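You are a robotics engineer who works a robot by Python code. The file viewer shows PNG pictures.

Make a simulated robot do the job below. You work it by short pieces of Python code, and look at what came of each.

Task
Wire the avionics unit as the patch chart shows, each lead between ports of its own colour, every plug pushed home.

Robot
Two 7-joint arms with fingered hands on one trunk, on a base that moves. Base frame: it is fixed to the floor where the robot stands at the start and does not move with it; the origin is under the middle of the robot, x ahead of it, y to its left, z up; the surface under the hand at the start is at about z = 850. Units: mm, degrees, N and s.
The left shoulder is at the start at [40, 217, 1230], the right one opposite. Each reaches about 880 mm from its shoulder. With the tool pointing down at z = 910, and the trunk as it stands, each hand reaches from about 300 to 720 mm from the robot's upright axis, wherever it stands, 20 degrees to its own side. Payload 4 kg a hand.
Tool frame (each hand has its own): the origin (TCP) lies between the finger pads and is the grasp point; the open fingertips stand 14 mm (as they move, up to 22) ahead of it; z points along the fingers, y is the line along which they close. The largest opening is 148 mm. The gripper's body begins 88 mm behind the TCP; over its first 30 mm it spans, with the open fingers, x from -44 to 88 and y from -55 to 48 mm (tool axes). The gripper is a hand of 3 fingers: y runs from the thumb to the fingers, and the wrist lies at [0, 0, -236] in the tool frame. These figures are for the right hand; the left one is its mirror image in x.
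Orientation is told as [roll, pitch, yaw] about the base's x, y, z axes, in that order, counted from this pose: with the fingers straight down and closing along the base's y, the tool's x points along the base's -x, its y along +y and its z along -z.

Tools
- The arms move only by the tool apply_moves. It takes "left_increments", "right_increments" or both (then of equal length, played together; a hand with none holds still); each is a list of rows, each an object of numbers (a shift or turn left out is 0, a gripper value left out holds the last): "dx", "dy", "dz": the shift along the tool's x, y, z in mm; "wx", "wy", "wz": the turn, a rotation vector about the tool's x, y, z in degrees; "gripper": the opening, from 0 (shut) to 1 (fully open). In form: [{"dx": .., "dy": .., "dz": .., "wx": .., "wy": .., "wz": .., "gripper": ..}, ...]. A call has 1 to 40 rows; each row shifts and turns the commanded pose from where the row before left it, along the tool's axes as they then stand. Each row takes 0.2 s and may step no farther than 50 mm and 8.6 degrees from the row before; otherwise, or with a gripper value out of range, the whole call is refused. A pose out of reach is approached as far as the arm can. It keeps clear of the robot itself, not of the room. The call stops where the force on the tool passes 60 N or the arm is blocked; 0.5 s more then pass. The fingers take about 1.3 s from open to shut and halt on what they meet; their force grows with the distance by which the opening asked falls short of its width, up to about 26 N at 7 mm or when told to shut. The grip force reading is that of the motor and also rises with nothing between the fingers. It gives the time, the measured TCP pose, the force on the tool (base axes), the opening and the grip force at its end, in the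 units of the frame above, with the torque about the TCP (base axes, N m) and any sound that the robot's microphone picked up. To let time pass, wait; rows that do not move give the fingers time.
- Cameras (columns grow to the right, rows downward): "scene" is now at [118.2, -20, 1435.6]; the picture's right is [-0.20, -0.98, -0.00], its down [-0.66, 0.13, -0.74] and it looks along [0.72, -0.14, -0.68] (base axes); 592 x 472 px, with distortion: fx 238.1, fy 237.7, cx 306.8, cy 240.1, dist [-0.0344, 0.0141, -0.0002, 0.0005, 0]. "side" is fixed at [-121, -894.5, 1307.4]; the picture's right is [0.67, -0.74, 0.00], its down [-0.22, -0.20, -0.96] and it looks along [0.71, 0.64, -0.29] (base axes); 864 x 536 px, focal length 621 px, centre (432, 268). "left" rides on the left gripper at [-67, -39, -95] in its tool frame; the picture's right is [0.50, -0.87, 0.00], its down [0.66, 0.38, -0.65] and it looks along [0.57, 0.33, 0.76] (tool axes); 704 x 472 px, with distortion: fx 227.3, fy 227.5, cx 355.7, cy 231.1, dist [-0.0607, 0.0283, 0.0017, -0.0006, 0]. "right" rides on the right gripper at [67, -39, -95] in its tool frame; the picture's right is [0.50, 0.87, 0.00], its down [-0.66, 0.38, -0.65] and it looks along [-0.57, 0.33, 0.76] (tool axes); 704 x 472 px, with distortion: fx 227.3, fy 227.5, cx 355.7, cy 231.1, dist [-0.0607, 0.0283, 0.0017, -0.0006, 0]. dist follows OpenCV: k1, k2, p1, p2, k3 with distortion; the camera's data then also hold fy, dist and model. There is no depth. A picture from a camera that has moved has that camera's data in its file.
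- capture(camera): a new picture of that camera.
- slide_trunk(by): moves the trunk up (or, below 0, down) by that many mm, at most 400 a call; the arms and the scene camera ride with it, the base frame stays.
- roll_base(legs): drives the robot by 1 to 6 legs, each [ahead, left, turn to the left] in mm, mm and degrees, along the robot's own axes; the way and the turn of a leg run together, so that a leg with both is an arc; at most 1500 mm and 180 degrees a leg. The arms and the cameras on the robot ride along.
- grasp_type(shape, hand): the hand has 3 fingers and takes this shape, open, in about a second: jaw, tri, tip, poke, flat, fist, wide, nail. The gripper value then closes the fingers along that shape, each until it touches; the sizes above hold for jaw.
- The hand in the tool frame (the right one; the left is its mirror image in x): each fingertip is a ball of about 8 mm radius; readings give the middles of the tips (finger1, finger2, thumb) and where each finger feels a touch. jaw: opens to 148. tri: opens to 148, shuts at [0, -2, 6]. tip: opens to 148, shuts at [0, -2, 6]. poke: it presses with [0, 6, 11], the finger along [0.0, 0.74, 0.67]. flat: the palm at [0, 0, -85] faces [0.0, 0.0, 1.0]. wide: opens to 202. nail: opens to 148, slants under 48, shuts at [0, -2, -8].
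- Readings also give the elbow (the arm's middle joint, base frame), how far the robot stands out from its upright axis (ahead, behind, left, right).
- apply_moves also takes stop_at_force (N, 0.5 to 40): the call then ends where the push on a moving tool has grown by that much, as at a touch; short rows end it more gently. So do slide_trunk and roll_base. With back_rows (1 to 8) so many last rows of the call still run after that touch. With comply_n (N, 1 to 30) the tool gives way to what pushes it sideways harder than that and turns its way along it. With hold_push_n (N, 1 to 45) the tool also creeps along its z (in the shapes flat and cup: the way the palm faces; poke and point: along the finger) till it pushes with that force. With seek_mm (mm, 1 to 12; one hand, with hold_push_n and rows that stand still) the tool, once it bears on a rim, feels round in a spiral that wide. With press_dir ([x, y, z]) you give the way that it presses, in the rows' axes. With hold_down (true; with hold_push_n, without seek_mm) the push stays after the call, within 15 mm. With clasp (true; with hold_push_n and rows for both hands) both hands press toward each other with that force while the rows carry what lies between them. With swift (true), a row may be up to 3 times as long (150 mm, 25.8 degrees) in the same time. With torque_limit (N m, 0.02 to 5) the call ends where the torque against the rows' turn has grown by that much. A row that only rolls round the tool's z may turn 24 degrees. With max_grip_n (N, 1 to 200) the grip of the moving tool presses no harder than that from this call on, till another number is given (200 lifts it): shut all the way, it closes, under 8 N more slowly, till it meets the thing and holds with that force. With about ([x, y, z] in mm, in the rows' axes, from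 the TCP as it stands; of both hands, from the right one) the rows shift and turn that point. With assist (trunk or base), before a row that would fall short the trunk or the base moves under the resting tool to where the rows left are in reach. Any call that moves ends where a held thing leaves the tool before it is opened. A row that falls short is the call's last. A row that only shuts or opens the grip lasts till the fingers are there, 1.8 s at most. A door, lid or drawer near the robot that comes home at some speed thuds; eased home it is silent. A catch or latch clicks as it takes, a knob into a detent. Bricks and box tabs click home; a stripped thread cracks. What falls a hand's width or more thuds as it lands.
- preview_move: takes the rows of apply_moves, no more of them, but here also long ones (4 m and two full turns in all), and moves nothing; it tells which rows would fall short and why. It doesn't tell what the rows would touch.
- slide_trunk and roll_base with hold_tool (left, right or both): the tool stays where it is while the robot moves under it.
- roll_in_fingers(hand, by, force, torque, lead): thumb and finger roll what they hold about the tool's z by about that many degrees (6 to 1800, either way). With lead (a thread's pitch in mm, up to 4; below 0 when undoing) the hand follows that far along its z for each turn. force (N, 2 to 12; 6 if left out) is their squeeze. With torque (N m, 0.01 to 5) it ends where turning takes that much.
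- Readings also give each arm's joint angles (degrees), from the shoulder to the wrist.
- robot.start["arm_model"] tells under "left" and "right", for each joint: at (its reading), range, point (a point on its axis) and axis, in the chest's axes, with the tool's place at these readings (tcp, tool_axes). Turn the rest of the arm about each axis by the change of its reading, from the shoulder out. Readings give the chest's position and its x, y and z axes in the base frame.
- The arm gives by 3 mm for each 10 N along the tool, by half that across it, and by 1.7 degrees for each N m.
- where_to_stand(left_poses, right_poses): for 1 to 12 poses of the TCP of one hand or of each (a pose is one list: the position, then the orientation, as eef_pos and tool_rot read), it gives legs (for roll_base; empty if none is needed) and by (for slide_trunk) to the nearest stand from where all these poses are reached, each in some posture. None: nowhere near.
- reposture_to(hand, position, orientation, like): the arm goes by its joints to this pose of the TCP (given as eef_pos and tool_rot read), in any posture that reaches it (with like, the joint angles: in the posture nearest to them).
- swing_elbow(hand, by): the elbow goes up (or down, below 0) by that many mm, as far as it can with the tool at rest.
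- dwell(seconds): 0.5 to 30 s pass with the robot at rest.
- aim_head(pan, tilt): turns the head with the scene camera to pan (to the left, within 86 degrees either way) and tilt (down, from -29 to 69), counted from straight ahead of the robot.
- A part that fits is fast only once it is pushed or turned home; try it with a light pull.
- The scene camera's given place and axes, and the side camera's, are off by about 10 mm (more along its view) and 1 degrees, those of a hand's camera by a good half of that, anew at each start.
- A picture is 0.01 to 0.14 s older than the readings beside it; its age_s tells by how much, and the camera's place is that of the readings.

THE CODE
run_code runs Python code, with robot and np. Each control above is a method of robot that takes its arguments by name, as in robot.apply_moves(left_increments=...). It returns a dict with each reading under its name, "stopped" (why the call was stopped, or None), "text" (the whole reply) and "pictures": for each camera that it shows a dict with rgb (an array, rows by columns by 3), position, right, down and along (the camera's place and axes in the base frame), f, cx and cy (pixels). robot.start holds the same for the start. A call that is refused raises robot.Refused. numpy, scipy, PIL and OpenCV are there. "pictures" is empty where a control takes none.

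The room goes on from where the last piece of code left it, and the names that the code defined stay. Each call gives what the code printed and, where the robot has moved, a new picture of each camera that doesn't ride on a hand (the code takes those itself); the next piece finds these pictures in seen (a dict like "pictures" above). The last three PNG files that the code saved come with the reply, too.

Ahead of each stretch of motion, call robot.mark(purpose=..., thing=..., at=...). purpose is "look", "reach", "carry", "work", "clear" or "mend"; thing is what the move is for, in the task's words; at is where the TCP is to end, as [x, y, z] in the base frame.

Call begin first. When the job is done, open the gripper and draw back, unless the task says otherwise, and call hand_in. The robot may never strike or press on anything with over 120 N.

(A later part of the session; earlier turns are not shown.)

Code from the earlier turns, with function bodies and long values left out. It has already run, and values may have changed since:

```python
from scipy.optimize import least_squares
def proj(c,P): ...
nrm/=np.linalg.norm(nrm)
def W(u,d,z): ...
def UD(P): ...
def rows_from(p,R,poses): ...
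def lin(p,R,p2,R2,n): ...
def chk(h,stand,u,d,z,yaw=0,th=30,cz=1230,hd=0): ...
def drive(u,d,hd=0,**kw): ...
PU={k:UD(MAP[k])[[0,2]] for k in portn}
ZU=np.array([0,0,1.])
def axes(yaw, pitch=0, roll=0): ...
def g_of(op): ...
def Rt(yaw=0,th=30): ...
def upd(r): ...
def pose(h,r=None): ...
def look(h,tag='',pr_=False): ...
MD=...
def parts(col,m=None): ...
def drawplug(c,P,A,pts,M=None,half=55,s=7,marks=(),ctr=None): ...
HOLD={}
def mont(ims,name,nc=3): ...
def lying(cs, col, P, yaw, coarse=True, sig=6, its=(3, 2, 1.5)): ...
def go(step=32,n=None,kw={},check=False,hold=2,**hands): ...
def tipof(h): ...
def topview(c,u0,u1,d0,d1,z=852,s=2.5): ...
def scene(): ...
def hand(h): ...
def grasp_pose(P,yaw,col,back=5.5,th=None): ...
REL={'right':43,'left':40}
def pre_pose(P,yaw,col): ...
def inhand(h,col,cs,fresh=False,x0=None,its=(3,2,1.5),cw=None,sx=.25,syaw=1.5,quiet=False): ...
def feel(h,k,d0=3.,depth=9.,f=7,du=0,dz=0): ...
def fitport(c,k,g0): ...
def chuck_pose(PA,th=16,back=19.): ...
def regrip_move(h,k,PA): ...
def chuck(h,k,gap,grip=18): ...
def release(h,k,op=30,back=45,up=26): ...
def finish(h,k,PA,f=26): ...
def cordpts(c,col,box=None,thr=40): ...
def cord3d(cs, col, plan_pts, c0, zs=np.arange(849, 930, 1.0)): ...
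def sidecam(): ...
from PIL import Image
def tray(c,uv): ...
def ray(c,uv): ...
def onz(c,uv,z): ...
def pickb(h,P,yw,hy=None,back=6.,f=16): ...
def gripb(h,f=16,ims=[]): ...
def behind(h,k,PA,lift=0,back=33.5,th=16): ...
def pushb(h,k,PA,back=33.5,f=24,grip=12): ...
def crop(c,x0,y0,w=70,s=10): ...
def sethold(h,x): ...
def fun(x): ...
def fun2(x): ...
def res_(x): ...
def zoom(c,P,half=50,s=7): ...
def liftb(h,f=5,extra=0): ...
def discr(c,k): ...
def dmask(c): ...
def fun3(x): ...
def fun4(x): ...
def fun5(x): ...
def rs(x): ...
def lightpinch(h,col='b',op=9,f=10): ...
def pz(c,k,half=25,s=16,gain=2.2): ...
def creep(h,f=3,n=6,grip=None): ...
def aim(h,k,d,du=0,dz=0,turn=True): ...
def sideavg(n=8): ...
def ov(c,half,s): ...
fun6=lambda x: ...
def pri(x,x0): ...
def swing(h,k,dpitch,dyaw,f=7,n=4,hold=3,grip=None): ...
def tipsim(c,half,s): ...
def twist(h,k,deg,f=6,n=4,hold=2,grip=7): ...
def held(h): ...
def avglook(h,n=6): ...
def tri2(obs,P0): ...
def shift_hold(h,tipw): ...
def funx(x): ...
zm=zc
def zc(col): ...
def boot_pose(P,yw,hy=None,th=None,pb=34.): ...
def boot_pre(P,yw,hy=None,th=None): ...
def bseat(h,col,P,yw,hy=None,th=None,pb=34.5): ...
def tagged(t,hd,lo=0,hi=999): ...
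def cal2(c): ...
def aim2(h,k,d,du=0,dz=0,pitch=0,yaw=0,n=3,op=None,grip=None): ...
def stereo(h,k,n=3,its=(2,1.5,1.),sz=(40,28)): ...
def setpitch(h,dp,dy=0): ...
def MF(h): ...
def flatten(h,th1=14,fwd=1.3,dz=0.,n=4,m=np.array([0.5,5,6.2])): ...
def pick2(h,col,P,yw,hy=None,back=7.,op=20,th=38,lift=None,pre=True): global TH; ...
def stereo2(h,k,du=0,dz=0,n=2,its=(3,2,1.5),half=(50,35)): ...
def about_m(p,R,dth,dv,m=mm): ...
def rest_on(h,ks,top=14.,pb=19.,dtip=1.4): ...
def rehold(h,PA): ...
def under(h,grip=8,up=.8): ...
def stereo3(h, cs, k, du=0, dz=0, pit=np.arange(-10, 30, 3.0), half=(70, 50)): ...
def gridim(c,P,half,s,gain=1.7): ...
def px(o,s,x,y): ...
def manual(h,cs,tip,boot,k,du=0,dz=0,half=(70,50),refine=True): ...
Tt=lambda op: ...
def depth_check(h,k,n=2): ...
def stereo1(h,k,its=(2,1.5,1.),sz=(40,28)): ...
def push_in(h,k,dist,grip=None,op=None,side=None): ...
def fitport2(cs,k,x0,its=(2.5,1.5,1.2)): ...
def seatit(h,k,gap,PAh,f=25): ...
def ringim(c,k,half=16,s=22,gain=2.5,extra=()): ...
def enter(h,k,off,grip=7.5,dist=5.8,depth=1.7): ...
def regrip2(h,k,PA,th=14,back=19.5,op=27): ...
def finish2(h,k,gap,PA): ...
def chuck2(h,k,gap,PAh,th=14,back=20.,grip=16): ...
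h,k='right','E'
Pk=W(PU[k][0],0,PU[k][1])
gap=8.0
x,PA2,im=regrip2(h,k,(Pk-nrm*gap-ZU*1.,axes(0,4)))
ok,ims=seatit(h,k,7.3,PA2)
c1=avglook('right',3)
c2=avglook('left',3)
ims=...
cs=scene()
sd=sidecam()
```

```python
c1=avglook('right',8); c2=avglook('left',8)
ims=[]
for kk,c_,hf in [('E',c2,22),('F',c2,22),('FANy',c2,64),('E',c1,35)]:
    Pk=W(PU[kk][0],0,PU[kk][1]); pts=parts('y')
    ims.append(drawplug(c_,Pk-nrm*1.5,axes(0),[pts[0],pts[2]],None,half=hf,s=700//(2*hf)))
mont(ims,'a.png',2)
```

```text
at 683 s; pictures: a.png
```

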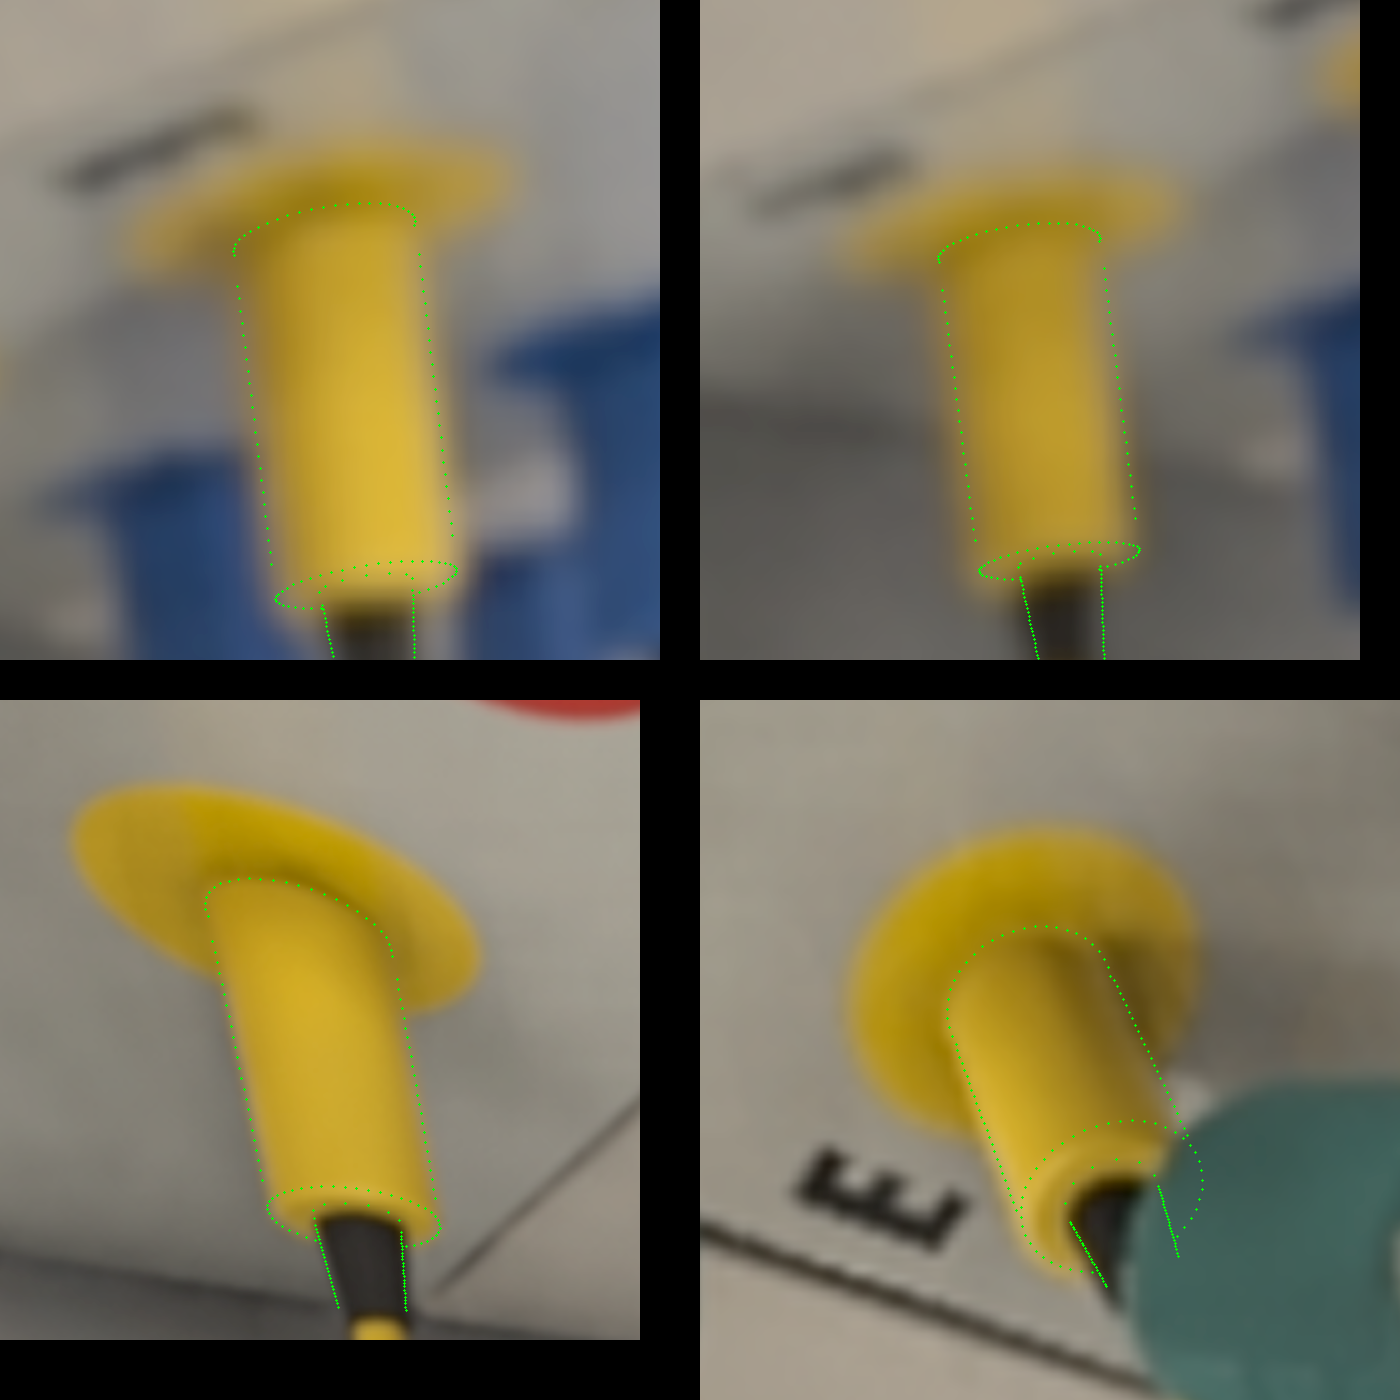

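```python
for st,hd in [((144,735),0),((30,735),-10),((0,735),-10),((0,735),0),((-30,735),-10)]:
    print(st,hd)
    print('  R2a',chk('left',st,-20,223,868,-90,38,hd=hd))
    print('  put',chk('left',st,-70,180,868,-30,38,hd=hd))
    print('  B1a',chk('left',st,-42,80,868,-25,33,hd=hd))
    print('  B1b',chk('right',st,5,102,868,-25,33,hd=hd))
print(robot.start['arm_model']['left'])
```

```text
(144, 735) 0
  R2a (np.True_, array([  68.,   47.,  -94.,   78.,  -58.,   59., -105.]), array([ 284.,  465., 1127.]), np.float64(0.26), 53)
  put (np.True_, array([  62.,   57.,  -95.,  109.,   26.,  -34., -109.]), array([ 234.,  507., 1124.]), np.float64(0.26), 35)
  B1a (np.True_, array([  65.,   44.,  -95.,   90.,   21.,  -29., -103.]), array([ 292.,  448., 1108.]), np.float64(0.28), 52)
  B1b (np.False_, array([ 59., -23., -85.,  32.,  31., -98., -50.]), array([ 316.,  -45., 1068.]), np.float64(0.12), 0)
(30, 735) -10
  R2a (np.True_, array([  73.,   50., -106.,   93.,  -51.,   33.,  -88.]), array([ 278.,  480., 1149.]), np.float64(0.23), 41)
  put (np.True_, array([ 51.,  54., -84., 118.,  24., -58., -95.]), array([ 224.,  495., 1083.]), np.float64(0.34), 26)
  B1a (np.True_, array([ 56.,  43., -85.,  99.,  20., -50., -93.]), array([ 275.,  446., 1075.]), np.float64(0.36), 45)
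  B1b (np.True_, array([ 55., -20., -82.,  50.,  25., -99., -57.]), array([ 311.,  -64., 1044.]), np.float64(0.24), 3)
(0, 735) -10
  R2a (np.True_, array([  76.,   46., -111.,   93.,  -47.,   28.,  -86.]), array([ 299.,  461., 1157.]), np.float64(0.23), 36)
  put (np.True_, array([ 51.,  49., -84., 118.,  26., -62., -93.]), array([ 241.,  475., 1071.]), np.float64(0.34), 26)
  B1a (np.True_, array([ 56.,  39., -84.,  97.,  21., -54., -92.]), array([ 289.,  426., 1067.]), np.float64(0.37), 47)
  B1b (np.True_, array([  54.,  -14.,  -80.,   58.,   25., -102.,  -58.]), array([ 319.,  -96., 1033.]), np.float64(0.29), 9)
(0, 735) 0
  R2a (np.True_, array([  76.,   32., -108.,   83.,  -49.,   37.,  -89.]), array([ 346.,  390., 1143.]), np.float64(0.24), 39)
  put (np.True_, array([  57.,   38.,  -88.,  110.,   29.,  -58., -100.]), array([ 295.,  418., 1067.]), np.float64(0.35), 34)
  B1a (np.True_, array([ 61.,  27., -89.,  88.,  24., -48., -99.]), array([ 333.,  355., 1068.]), np.float64(0.36), 50)
  B1b (np.True_, array([  51.,   -3.,  -73.,   70.,   27., -113.,  -54.]), array([ 322., -168., 1009.]), np.float64(0.36), 20)
(-30, 735) -10
  R2a (np.True_, array([  79.,   41., -116.,   93.,  -41.,   24.,  -85.]), array([ 320.,  439., 1164.]), np.float64(0.23), 31)
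  put (np.True_, array([ 52.,  45., -83., 117.,  27., -67., -92.]), array([ 258.,  453., 1059.]), np.float64(0.34), 27)
  B1a (np.True_, array([ 56.,  35., -84.,  96.,  22., -57., -92.]), array([ 301.,  403., 1060.]), np.float64(0.38), 48)
  B1b (np.True_, array([  53.,   -9.,  -79.,   64.,   25., -103.,  -59.]), array([ 324., -127., 1024.]), np.float64(0.33), 14)
{'at': [122.57, 22.03, -96.01, 79.31, -106.59, 127.02, -76.44], 'range': [[-66.0, 170.0], [-23.0, 147.0], [-147.0, 147.0], [2.0, 144.0], [-164.0, 164.0], [-164.0, 164.0], [-172.0, 172.0]], 'point': [[35.2, 147.7, 0.8], [35.2, 217.8, 0.7], [120.5, 259.0, 55.7], [330.9, 327.3, 187.4], [397.0, 269.3, 219.9], [493.1, 111.3, 258.9], [493.5, 111.3, 203.9]], 'axis': [[0.0, -1.0, 0.001], [-0.5417, 0.0009, 0.8406], [-0.7792, -0.3757, -0.5017], [0.5056, 0.0962, -0.8574], [-0.5085, 0.8361, -0.2061], [0.199, 0.8426, 0.5004], [-0.007, 0.0014, 1.0]], 'slides': [False, False, False, False, False, False, False], 'tcp': [494.7, 111.0, 23.2], 'tool_axes': [[-1.0, -0.0006, -0.007], [-0.0006, 1.0, -0.0014], [0.007, -0.0014, -1.0]]}
at 683 s; pictures: none, as the robot has not moved
```

```python
robot.mark(purpose='reach',thing='red plug whose lead is woven through the blue lead',at=list(W(-45,222,885)))
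r=go(step=36,check=True,hold=0,left=dict(wp=[(W(125,150,995),Rt(-62,32)),(W(95,222,935),Rt(-88,38))],op=20),right=dict(wp=[(W(290,115,1005),Rt(0,22)),(W(330,170,1020),Rt(-10,33))],op=24))
drive(0,735,0)
c=look('left','r2',True); print(UD(pose('left')[0]))
P,yw,ims=lying([c],'r',W(-10,223,856),-90)
Image.fromarray(c['rgb']).resize((1408,944),Image.BICUBIC).save('b.png')
mont(ims,'a.png')
```

```text
base [ -2.8 737.1   0. ] 0.08598155402504304
left ports [] vis-read [ 0.  -0.9 -0.4] maxres None
[-46.5 222.3 936.4]
lying r [ -7.9 225.  855.5] -88.4 n [92]
at 688 s; pictures: scene, side, b.png, a.png
```

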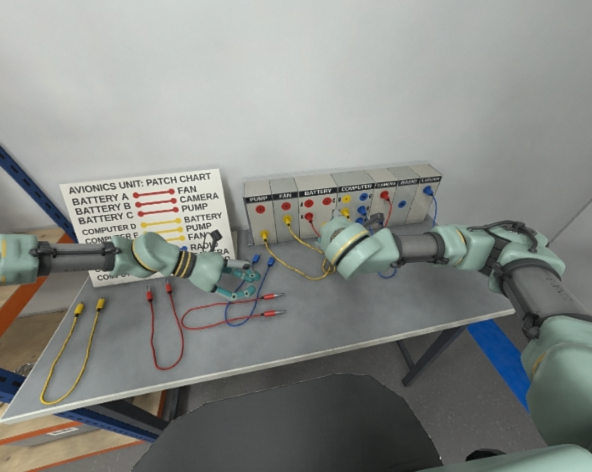

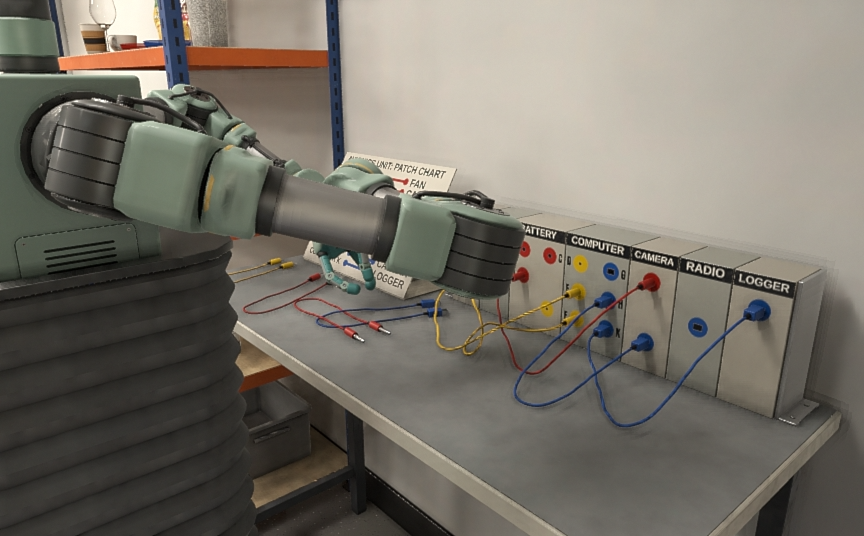

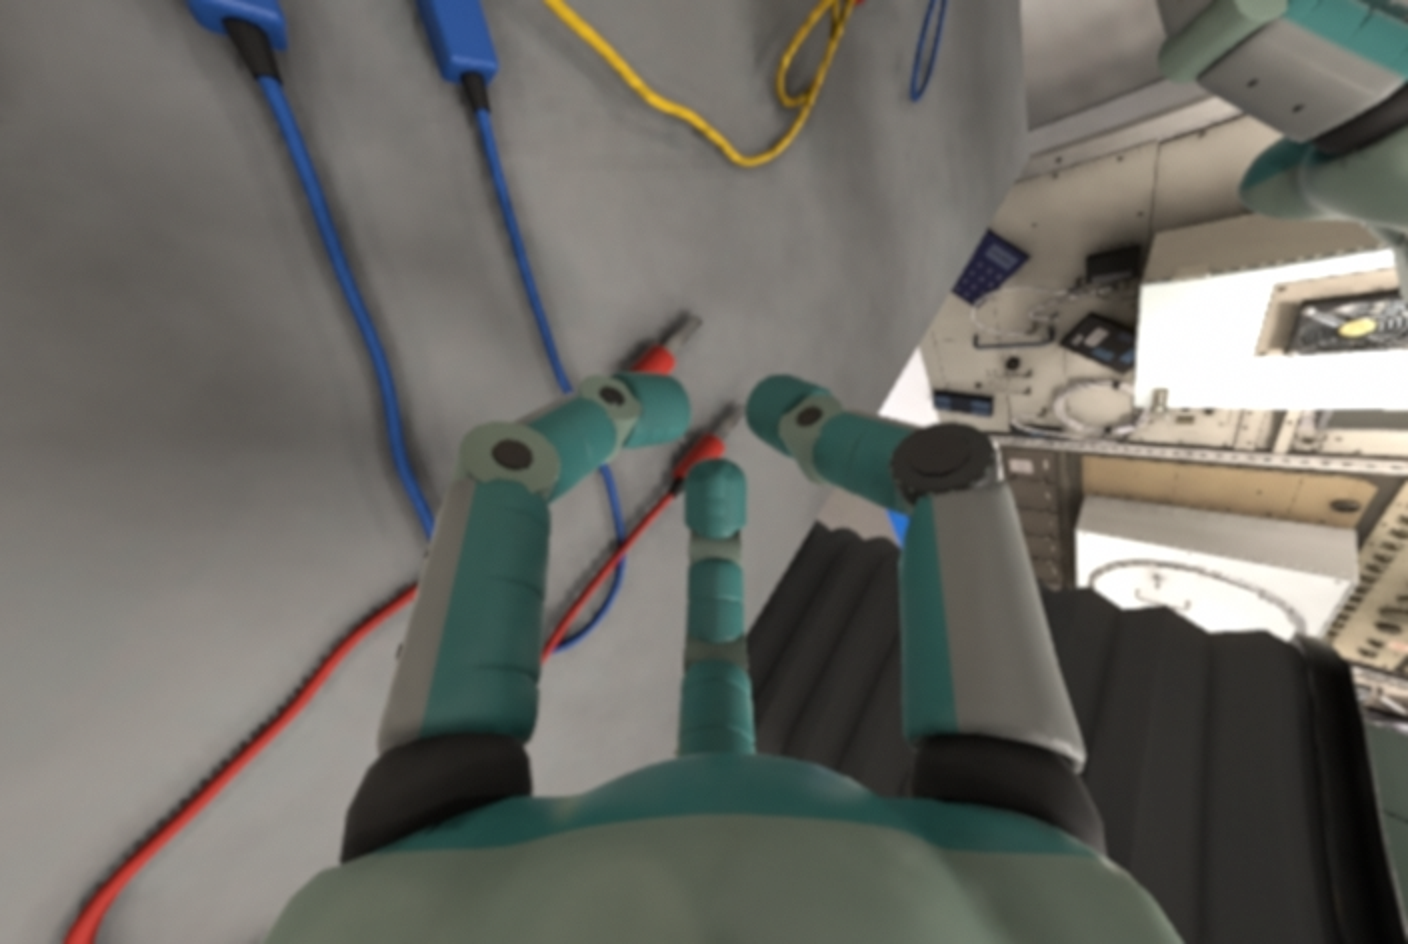

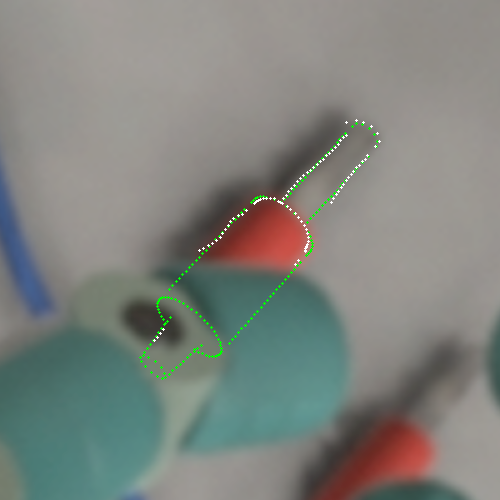

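```python
TH=38; h='left'
p,R=pre_pose(P,yw,'r'); p=p+axes(yw)[:,0]*8+ZU*4
r=go(step=26,left=dict(wp=[(p,R)]))
c=avglook('left',2)
P,yw,ims=lying([c],'r',P,yw)
Image.fromarray(c['rgb']).resize((1408,944),Image.BICUBIC).save('b.png')
mont(ims+[topview(c,-160,40,130,310,s=3)],'a.png')
```

```text
lying r [ -8.3 225.8 855.5] -89.5 n [114]
at 689 s; pictures: scene, side, b.png, a.png
```

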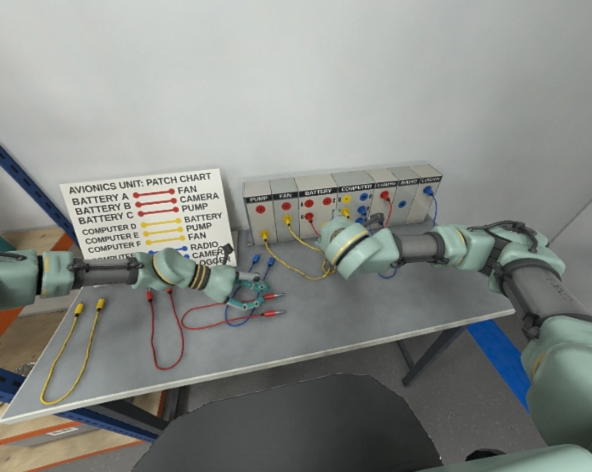

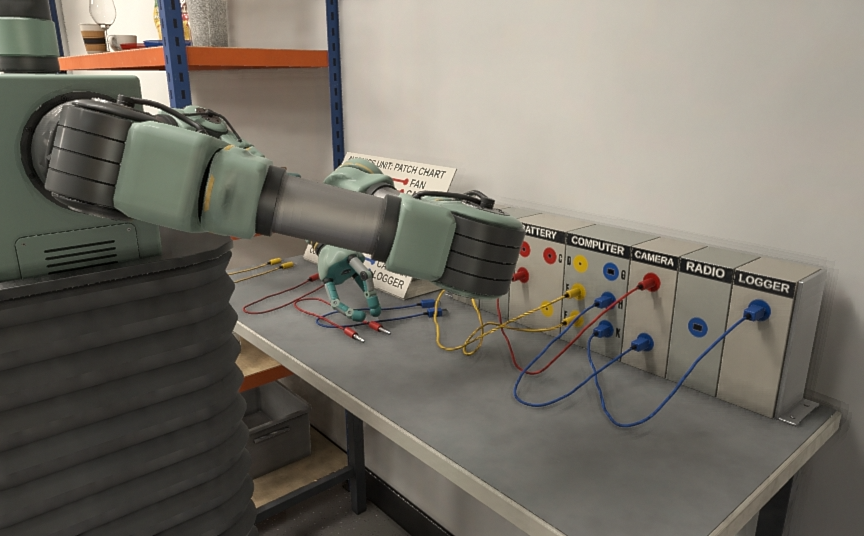

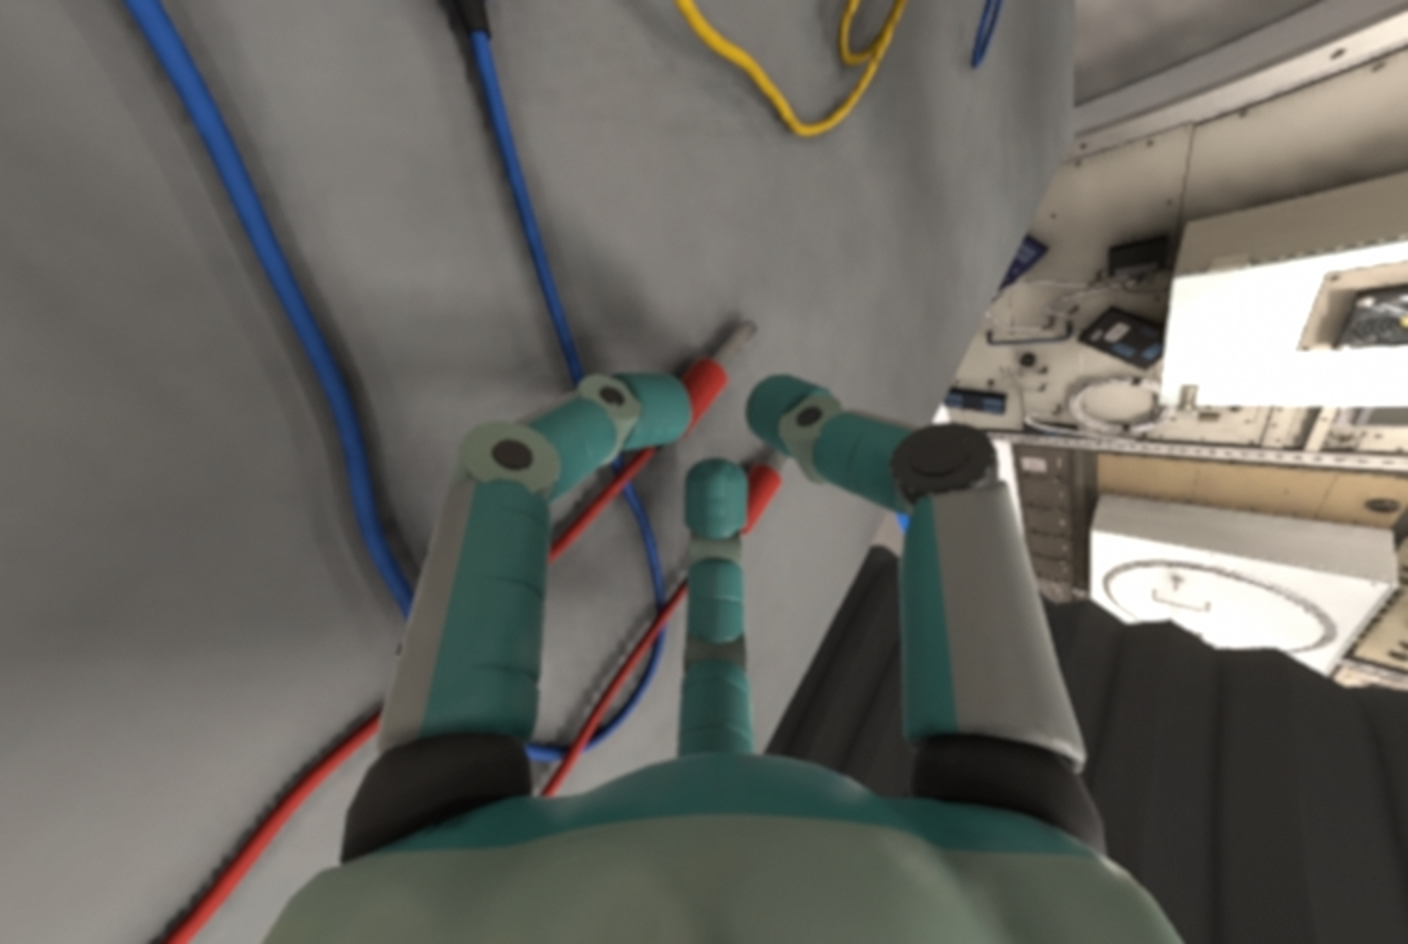

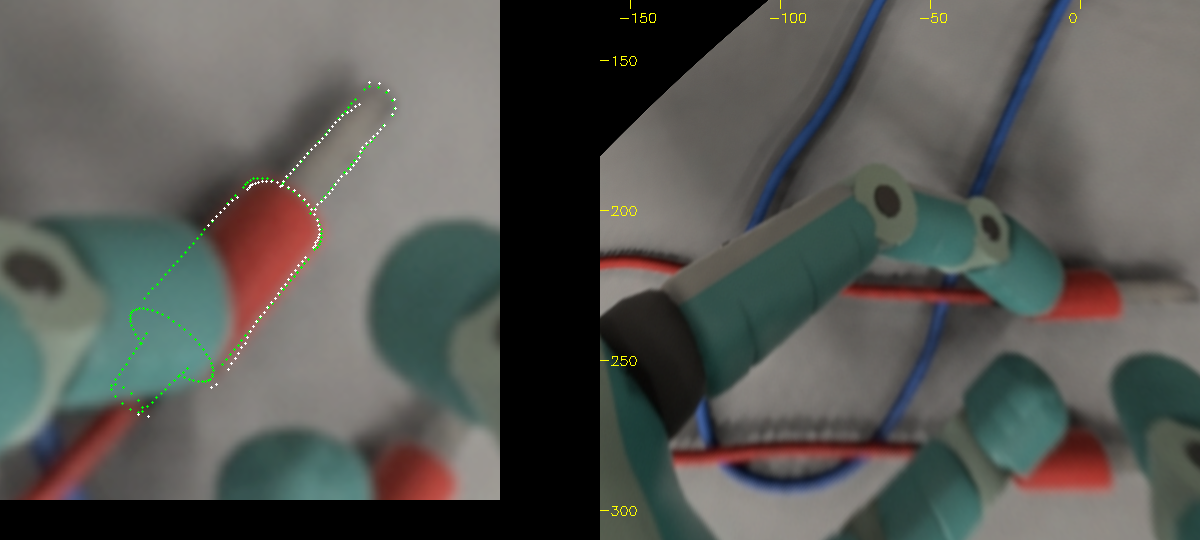

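```python
ok,ims=pick2('left','r',P,yw,None,back=6.); print(ok); mont(ims,'a.png')
```

```text
lying r [ -9.3 227.  855.5] -91.5 n [135]
seat: plug from pinch [ 7.7 -0.8 -3.9] z 1.8 touch [None, [18.4, 15.9, 11.0], None] F [-0.4, 0.4, 2.0]
 tips [[-14.6, 6.4, 5.9], [14.8, 7.5, 4.8], [-0.5, -18.0, 6.3]] touch [[-17.7, 13.8, 11.3], [18.9, 12.7, 10.4], None] gf 0.0 F [-0.2, 3.3, 11.7] 
 tips [[-13.6, 3.5, 5.9], [12.8, 2.8, 3.9], [0.3, -12.4, 4.8]] touch [[-7.6, 3.7, 5.6], [11.4, 6.4, 7.4], [-0.2, -6.4, 8.5]] gf 2.8 F [1.1, 2.2, 5.9] 
STOPPED: stopped in row 4 (left hand): the held thing left the tool; the commanded pose is now the measured one
 tips [[-13.2, 4.0, 6.4], [13.7, 4.5, 5.8], [0.3, -12.4, 4.8]] touch [[-6.6, 5.3, 5.8], [7.5, 4.1, 7.1], None] gf 2.2 F [-0.2, 0.4, -0.1] 
left in tool [ 1.5 -5.9 23.9 -0.4  0.3  0. ] n [115] | tip udz [ 34.8 228.1 860.2] ypr [-90.    0.1  -0.1]
 tips from plug front (along, side, up) [-20.3   1.1   3.1] thumb [-11.    1.1  16.9] gap 26.9
True
at 695 s; pictures: scene, side, a.png
```

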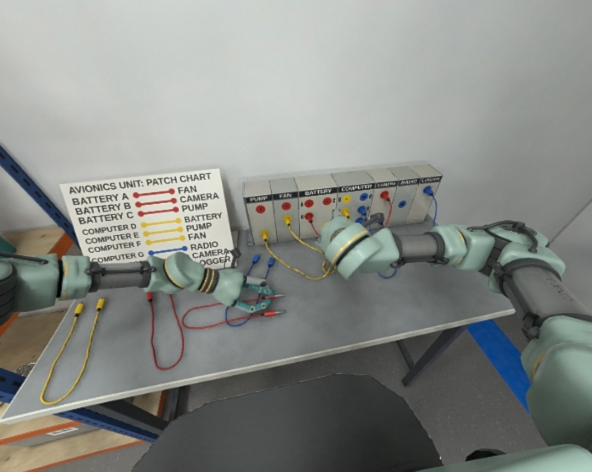

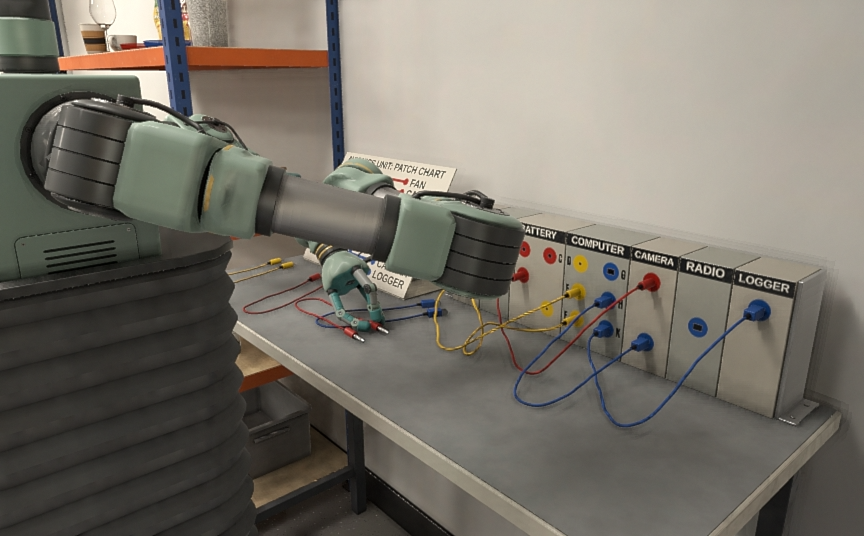

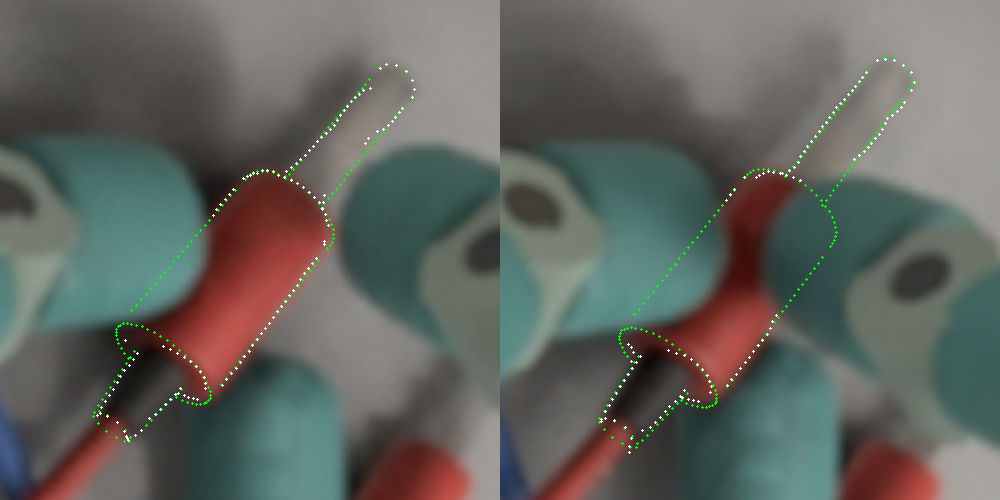

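```python
def at_plug(h,Pm,yaw):
    H=HOLD[h]; R=Rt(yaw,REL[h]); mid=H['P']-H['A'][:,0]*MD[H['col']]['L']/2
    return Pm-R@mid,R
h='left'
wp=[at_plug(h,W(-12,226,874),-86),at_plug(h,W(-36,207,880),-62),at_plug(h,W(-58,180,872),-34),at_plug(h,W(-59,178,856.5),-32)]
robot.mark(purpose='carry',thing='red plug, laid inside the blue loop to free the blue lead',at=list(wp[-1][0]))
r=go(step=18,check=True,left=dict(wp=wp)); hand(h)
c=look(h,'put'); print(UD(tipof(h)))
Image.fromarray(c['rgb']).resize((1408,944),Image.BICUBIC).save('b.png')
```

```text
tips [[-13.2, 4.0, 6.4], [13.7, 4.5, 5.8], [0.3, -12.4, 4.8]] touch [[-5.8, 4.9, 6.1], [7.2, 6.0, 7.4], None] gf 3.1 F [0.6, 0.0, -0.8] 
[-37.4 142.  856.7]
at 701 s; pictures: scene, side, b.png
```

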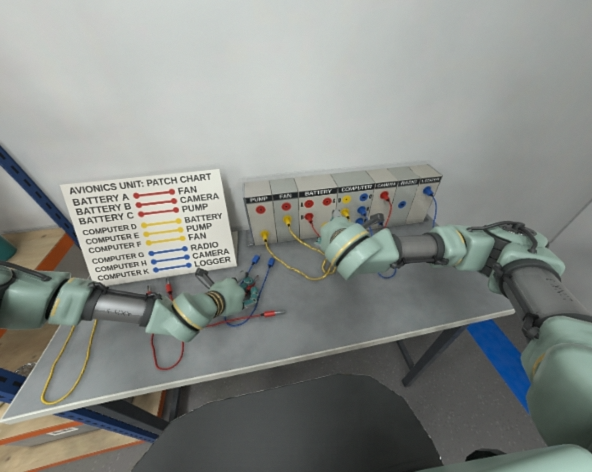

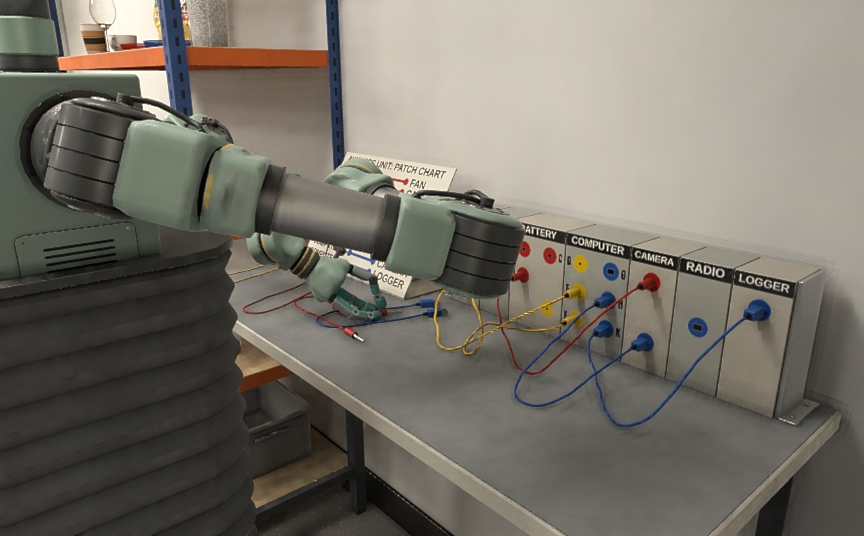

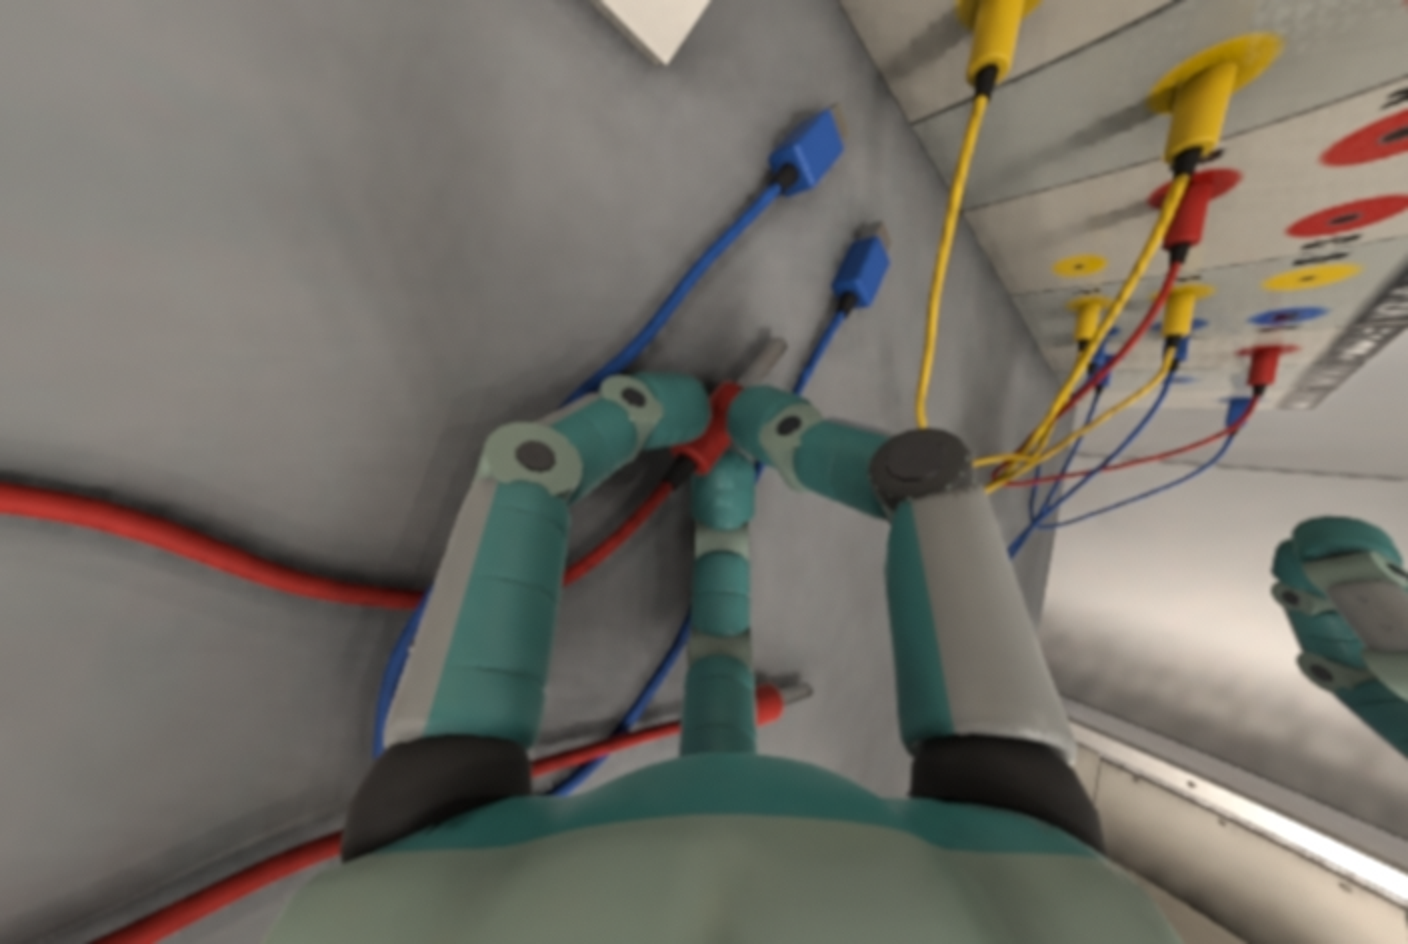

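```python
Pa,ya,i1=lying([c],'b',W(-38,71,855),-25); Pb,yb,i2=lying([c],'b',W(9,93,855),-25)
TH=33
p1,R1=pre_pose(Pa,ya,'b'); p1=p1+axes(ya)[:,0]*8+ZU*4
p0,R0=pose('left')
robot.mark(purpose='reach',thing='blue plug for G',at=list(p1))
rows=rows_from(p0,R0,[(p0,R0,g_of(20)),(p0+ZU*4,R0),(p0+ZU*14,R0)]+lin(p0+ZU*14,R0,(p0+p1)/2+ZU*16,R0,3)+lin((p0+p1)/2+ZU*16,R0,p1,R1,4)+[(p1,R1)]*2)
r=upd(robot.apply_moves(left_increments=rows)); HOLD.pop('left',None)
c=avglook('left',2)
Pa,ya,i1=lying([c],'b',Pa,ya); Pb,yb,i2=lying([c],'b',Pb,yb)
Image.fromarray(c['rgb']).resize((1408,944),Image.BICUBIC).save('b.png'); mont(i1+i2,'a.png')
```

```text
lying b [-39.1  71.6 854.5] -30.0 n [167]
lying b [  9.1  93.9 854.5] -22.8 n [188]
lying b [-39.7  71.3 854.5] -29.9 n [109]
lying b [  8.4  94.1 854.5] -21.3 n [67]
at 704 s; pictures: scene, side, b.png, a.png
```

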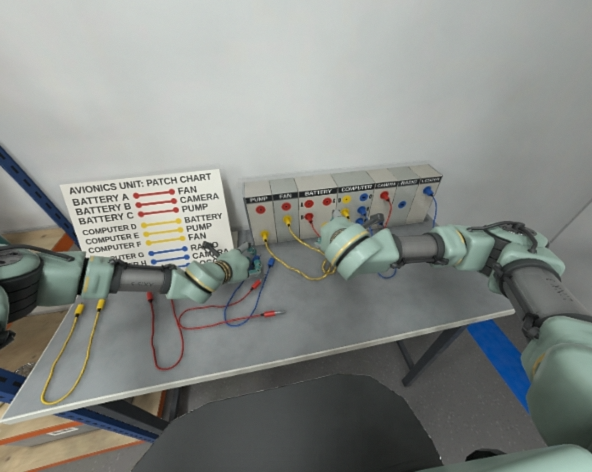

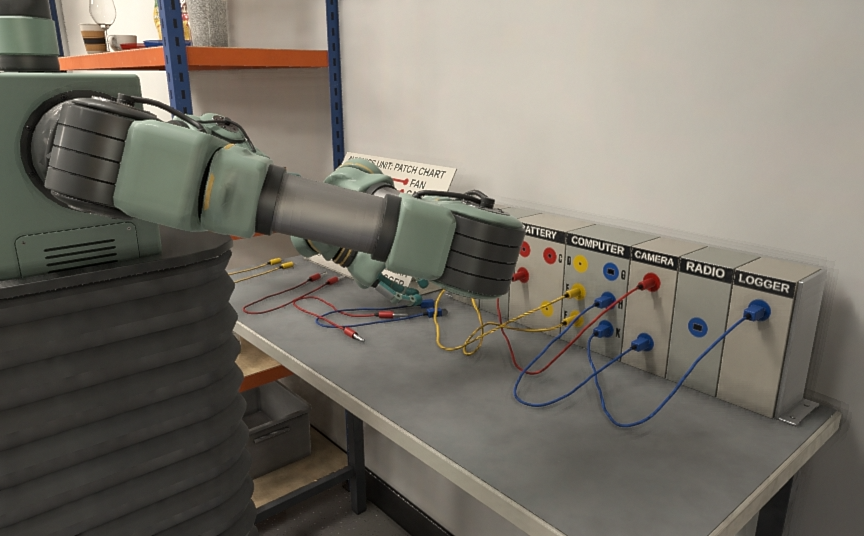

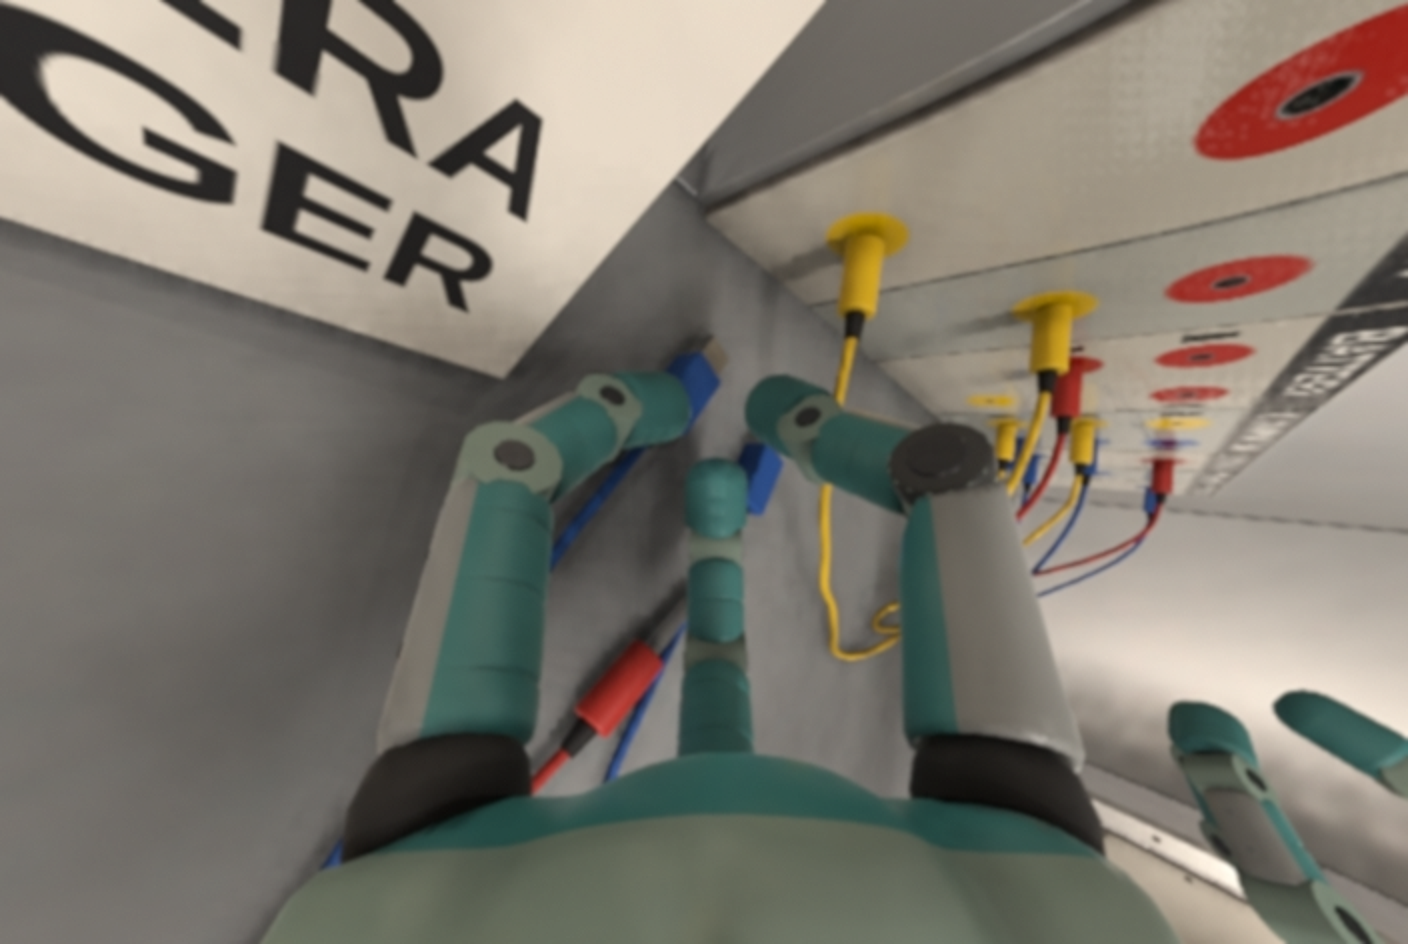

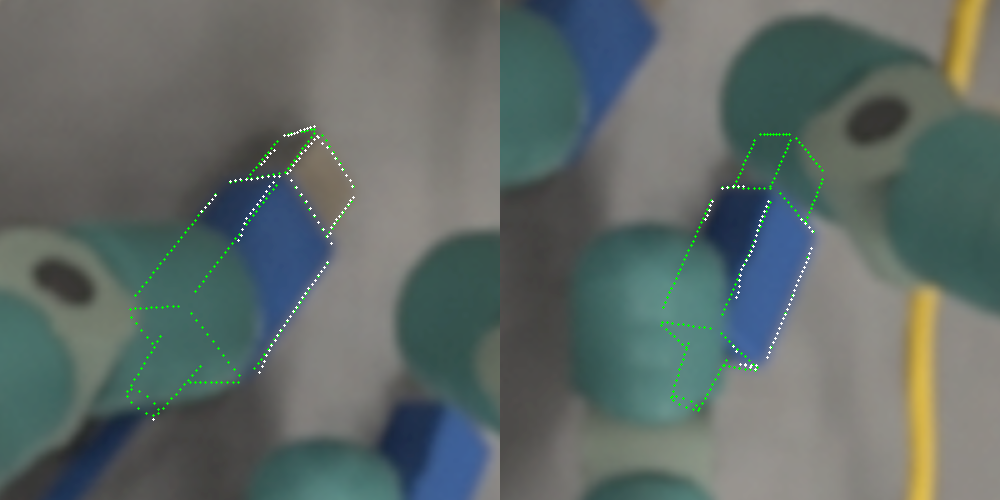

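```python
p,R=c['tp'],c['tR']
f=least_squares(lambda x:np.r_[proj(c,p+R@[-x[0],x[1],x[2]])[0]-[256,227],proj(c,p+R@[x[0],x[1],x[2]])[0]-[472,226]],[45,10,-40]); print(f.x,f.fun)
def onplane(c,uv,z):
    f=least_squares(lambda x:proj(c,W(x[0],x[1],z))[0]-uv,UD(c['tp'])[:2]); return f.x
print('corner',onplane(c,[252,189],849))
pg,Rg=grasp_pose(Pa,ya,'b',6)
kn=f.x*[-1,1,1]; print(UD(pg+Rg@kn),UD(pg+Rg@(kn+[0,18,0])),UD(pg+Rg@[-88,-39,-95]))
# chart right edge: pixel (412,0) assumed at u=const
cu=onplane(c,[252,189],849)
f2=least_squares(lambda x:proj(c,W(cu[0],x[0],x[1]))[0]-[412,0],[50,950]); print(f2.x,f2.fun)
cs=scene(); Image.fromarray(topview(cs,-300,100,0,330,s=3)).save('a.png')
```

```text
[ 41.3  -0.1 -18.4] [ 52.8 -41.9 -80.2  63.7]
corner [-97.9  84.4]
[-86.5  69.9 877.7] [-91.4  78.4 862.6] [-148.4   83.9  952. ]
[ 32.2 938.4] [0. 0.]
at 704 s; pictures: a.png
```

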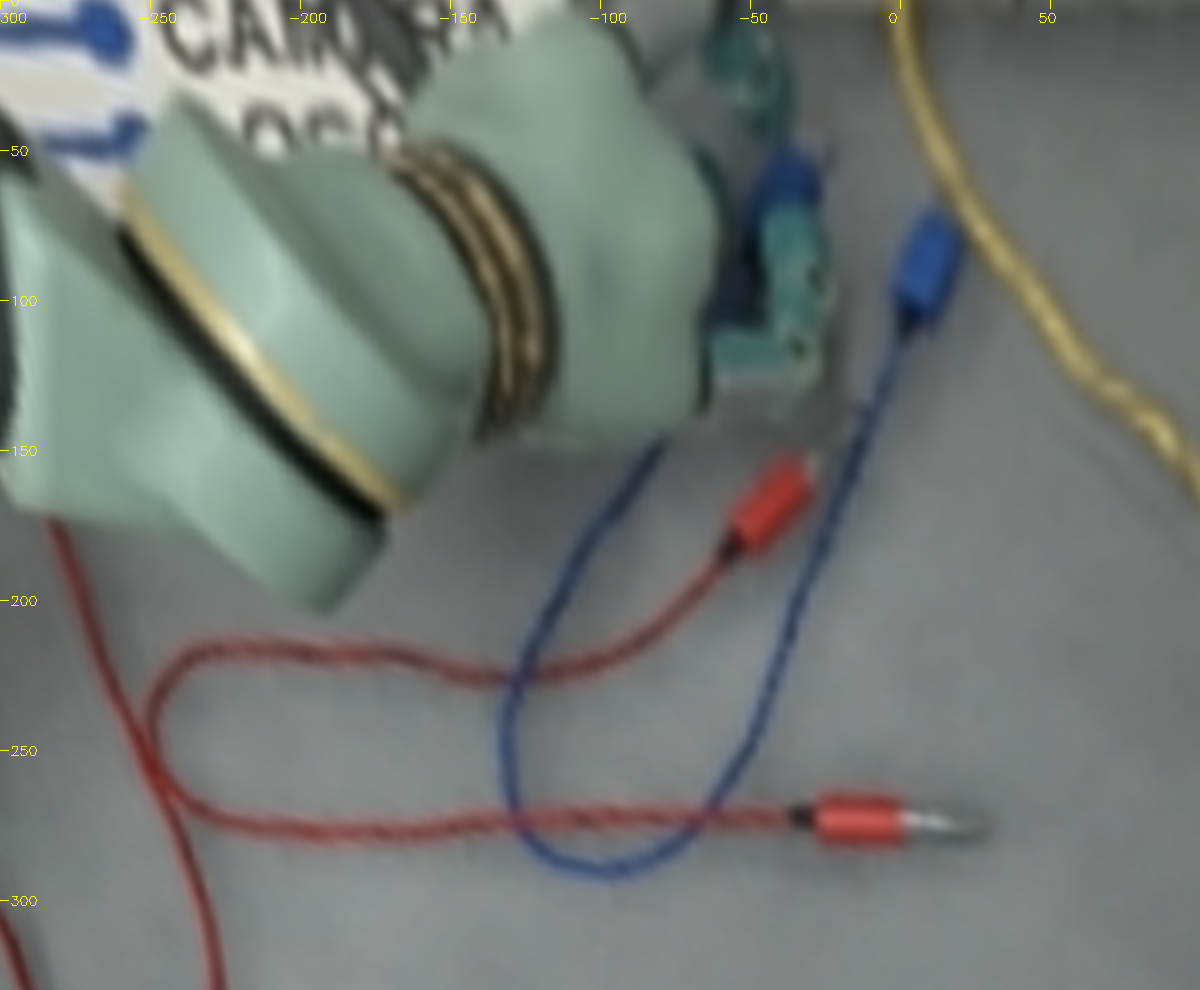

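```python
def kn3(x):
    r_,z_,w_=x; e1=np.array([-.866,.5,0]); t1=np.array([-.5,-.866,0]); return e1*r_+t1*w_+[0,0,z_], np.array([-w_,-r_,z_]), e1*r_+[0,0,z_]
f=least_squares(lambda x:np.r_[proj(c,p+R@kn3(x)[0])[0]-[256,227],proj(c,p+R@kn3(x)[1])[0]-[472,226]],[50,-40,9]); print(f.x,f.fun)
print(UD(pg+Rg@kn3(f.x)[2]),UD(pg+Rg@kn3(f.x+[10,0,0])[2]), 'now',UD(p+R@kn3(f.x)[2]))
```

```text
[ 44.9 -67.1  37.9] [ 0.  -1.5 -0.   1.5]
[-110.8  117.1  885.3] [-119.7  115.1  881.1] now [-118.8  132.9  905.5]
at 704 s; pictures: none, as the robot has not moved
```

```python
for w_ in (8,10,13):
    f=least_squares(lambda x:np.r_[proj(c,p+R@kn3([*x,w_])[0])[0]-[256,227],proj(c,p+R@kn3([*x,w_])[1])[0]-[472,226]],[50,-40]); print(f.x,f.fun)
    x=np.r_[f.x,w_]; print(UD(pg+Rg@kn3(x)[2]),UD(pg+Rg@kn3(x+[11,0,0])[2]), 'now',UD(p+R@kn3(x)[2]))
```

```text
[ 48.5 -38.4] [-3.9 -1.5 -3.9  1.5]
[-102.    95.5  868.2] [-111.8   93.4  863.5] now [-109.9  111.4  888.4]
[ 48.2 -40.3] [-3.8 -1.5 -3.7  1.5]
[-102.6   97.   869.3] [-112.4   94.8  864.7] now [-110.5  112.8  889.6]
[ 47.9 -43.2] [-3.5 -1.5 -3.5  1.5]
[-103.5   99.1  871. ] [-113.2   97.   866.4] now [-111.4  115.   891.3]
at 704 s; pictures: none, as the robot has not moved
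```

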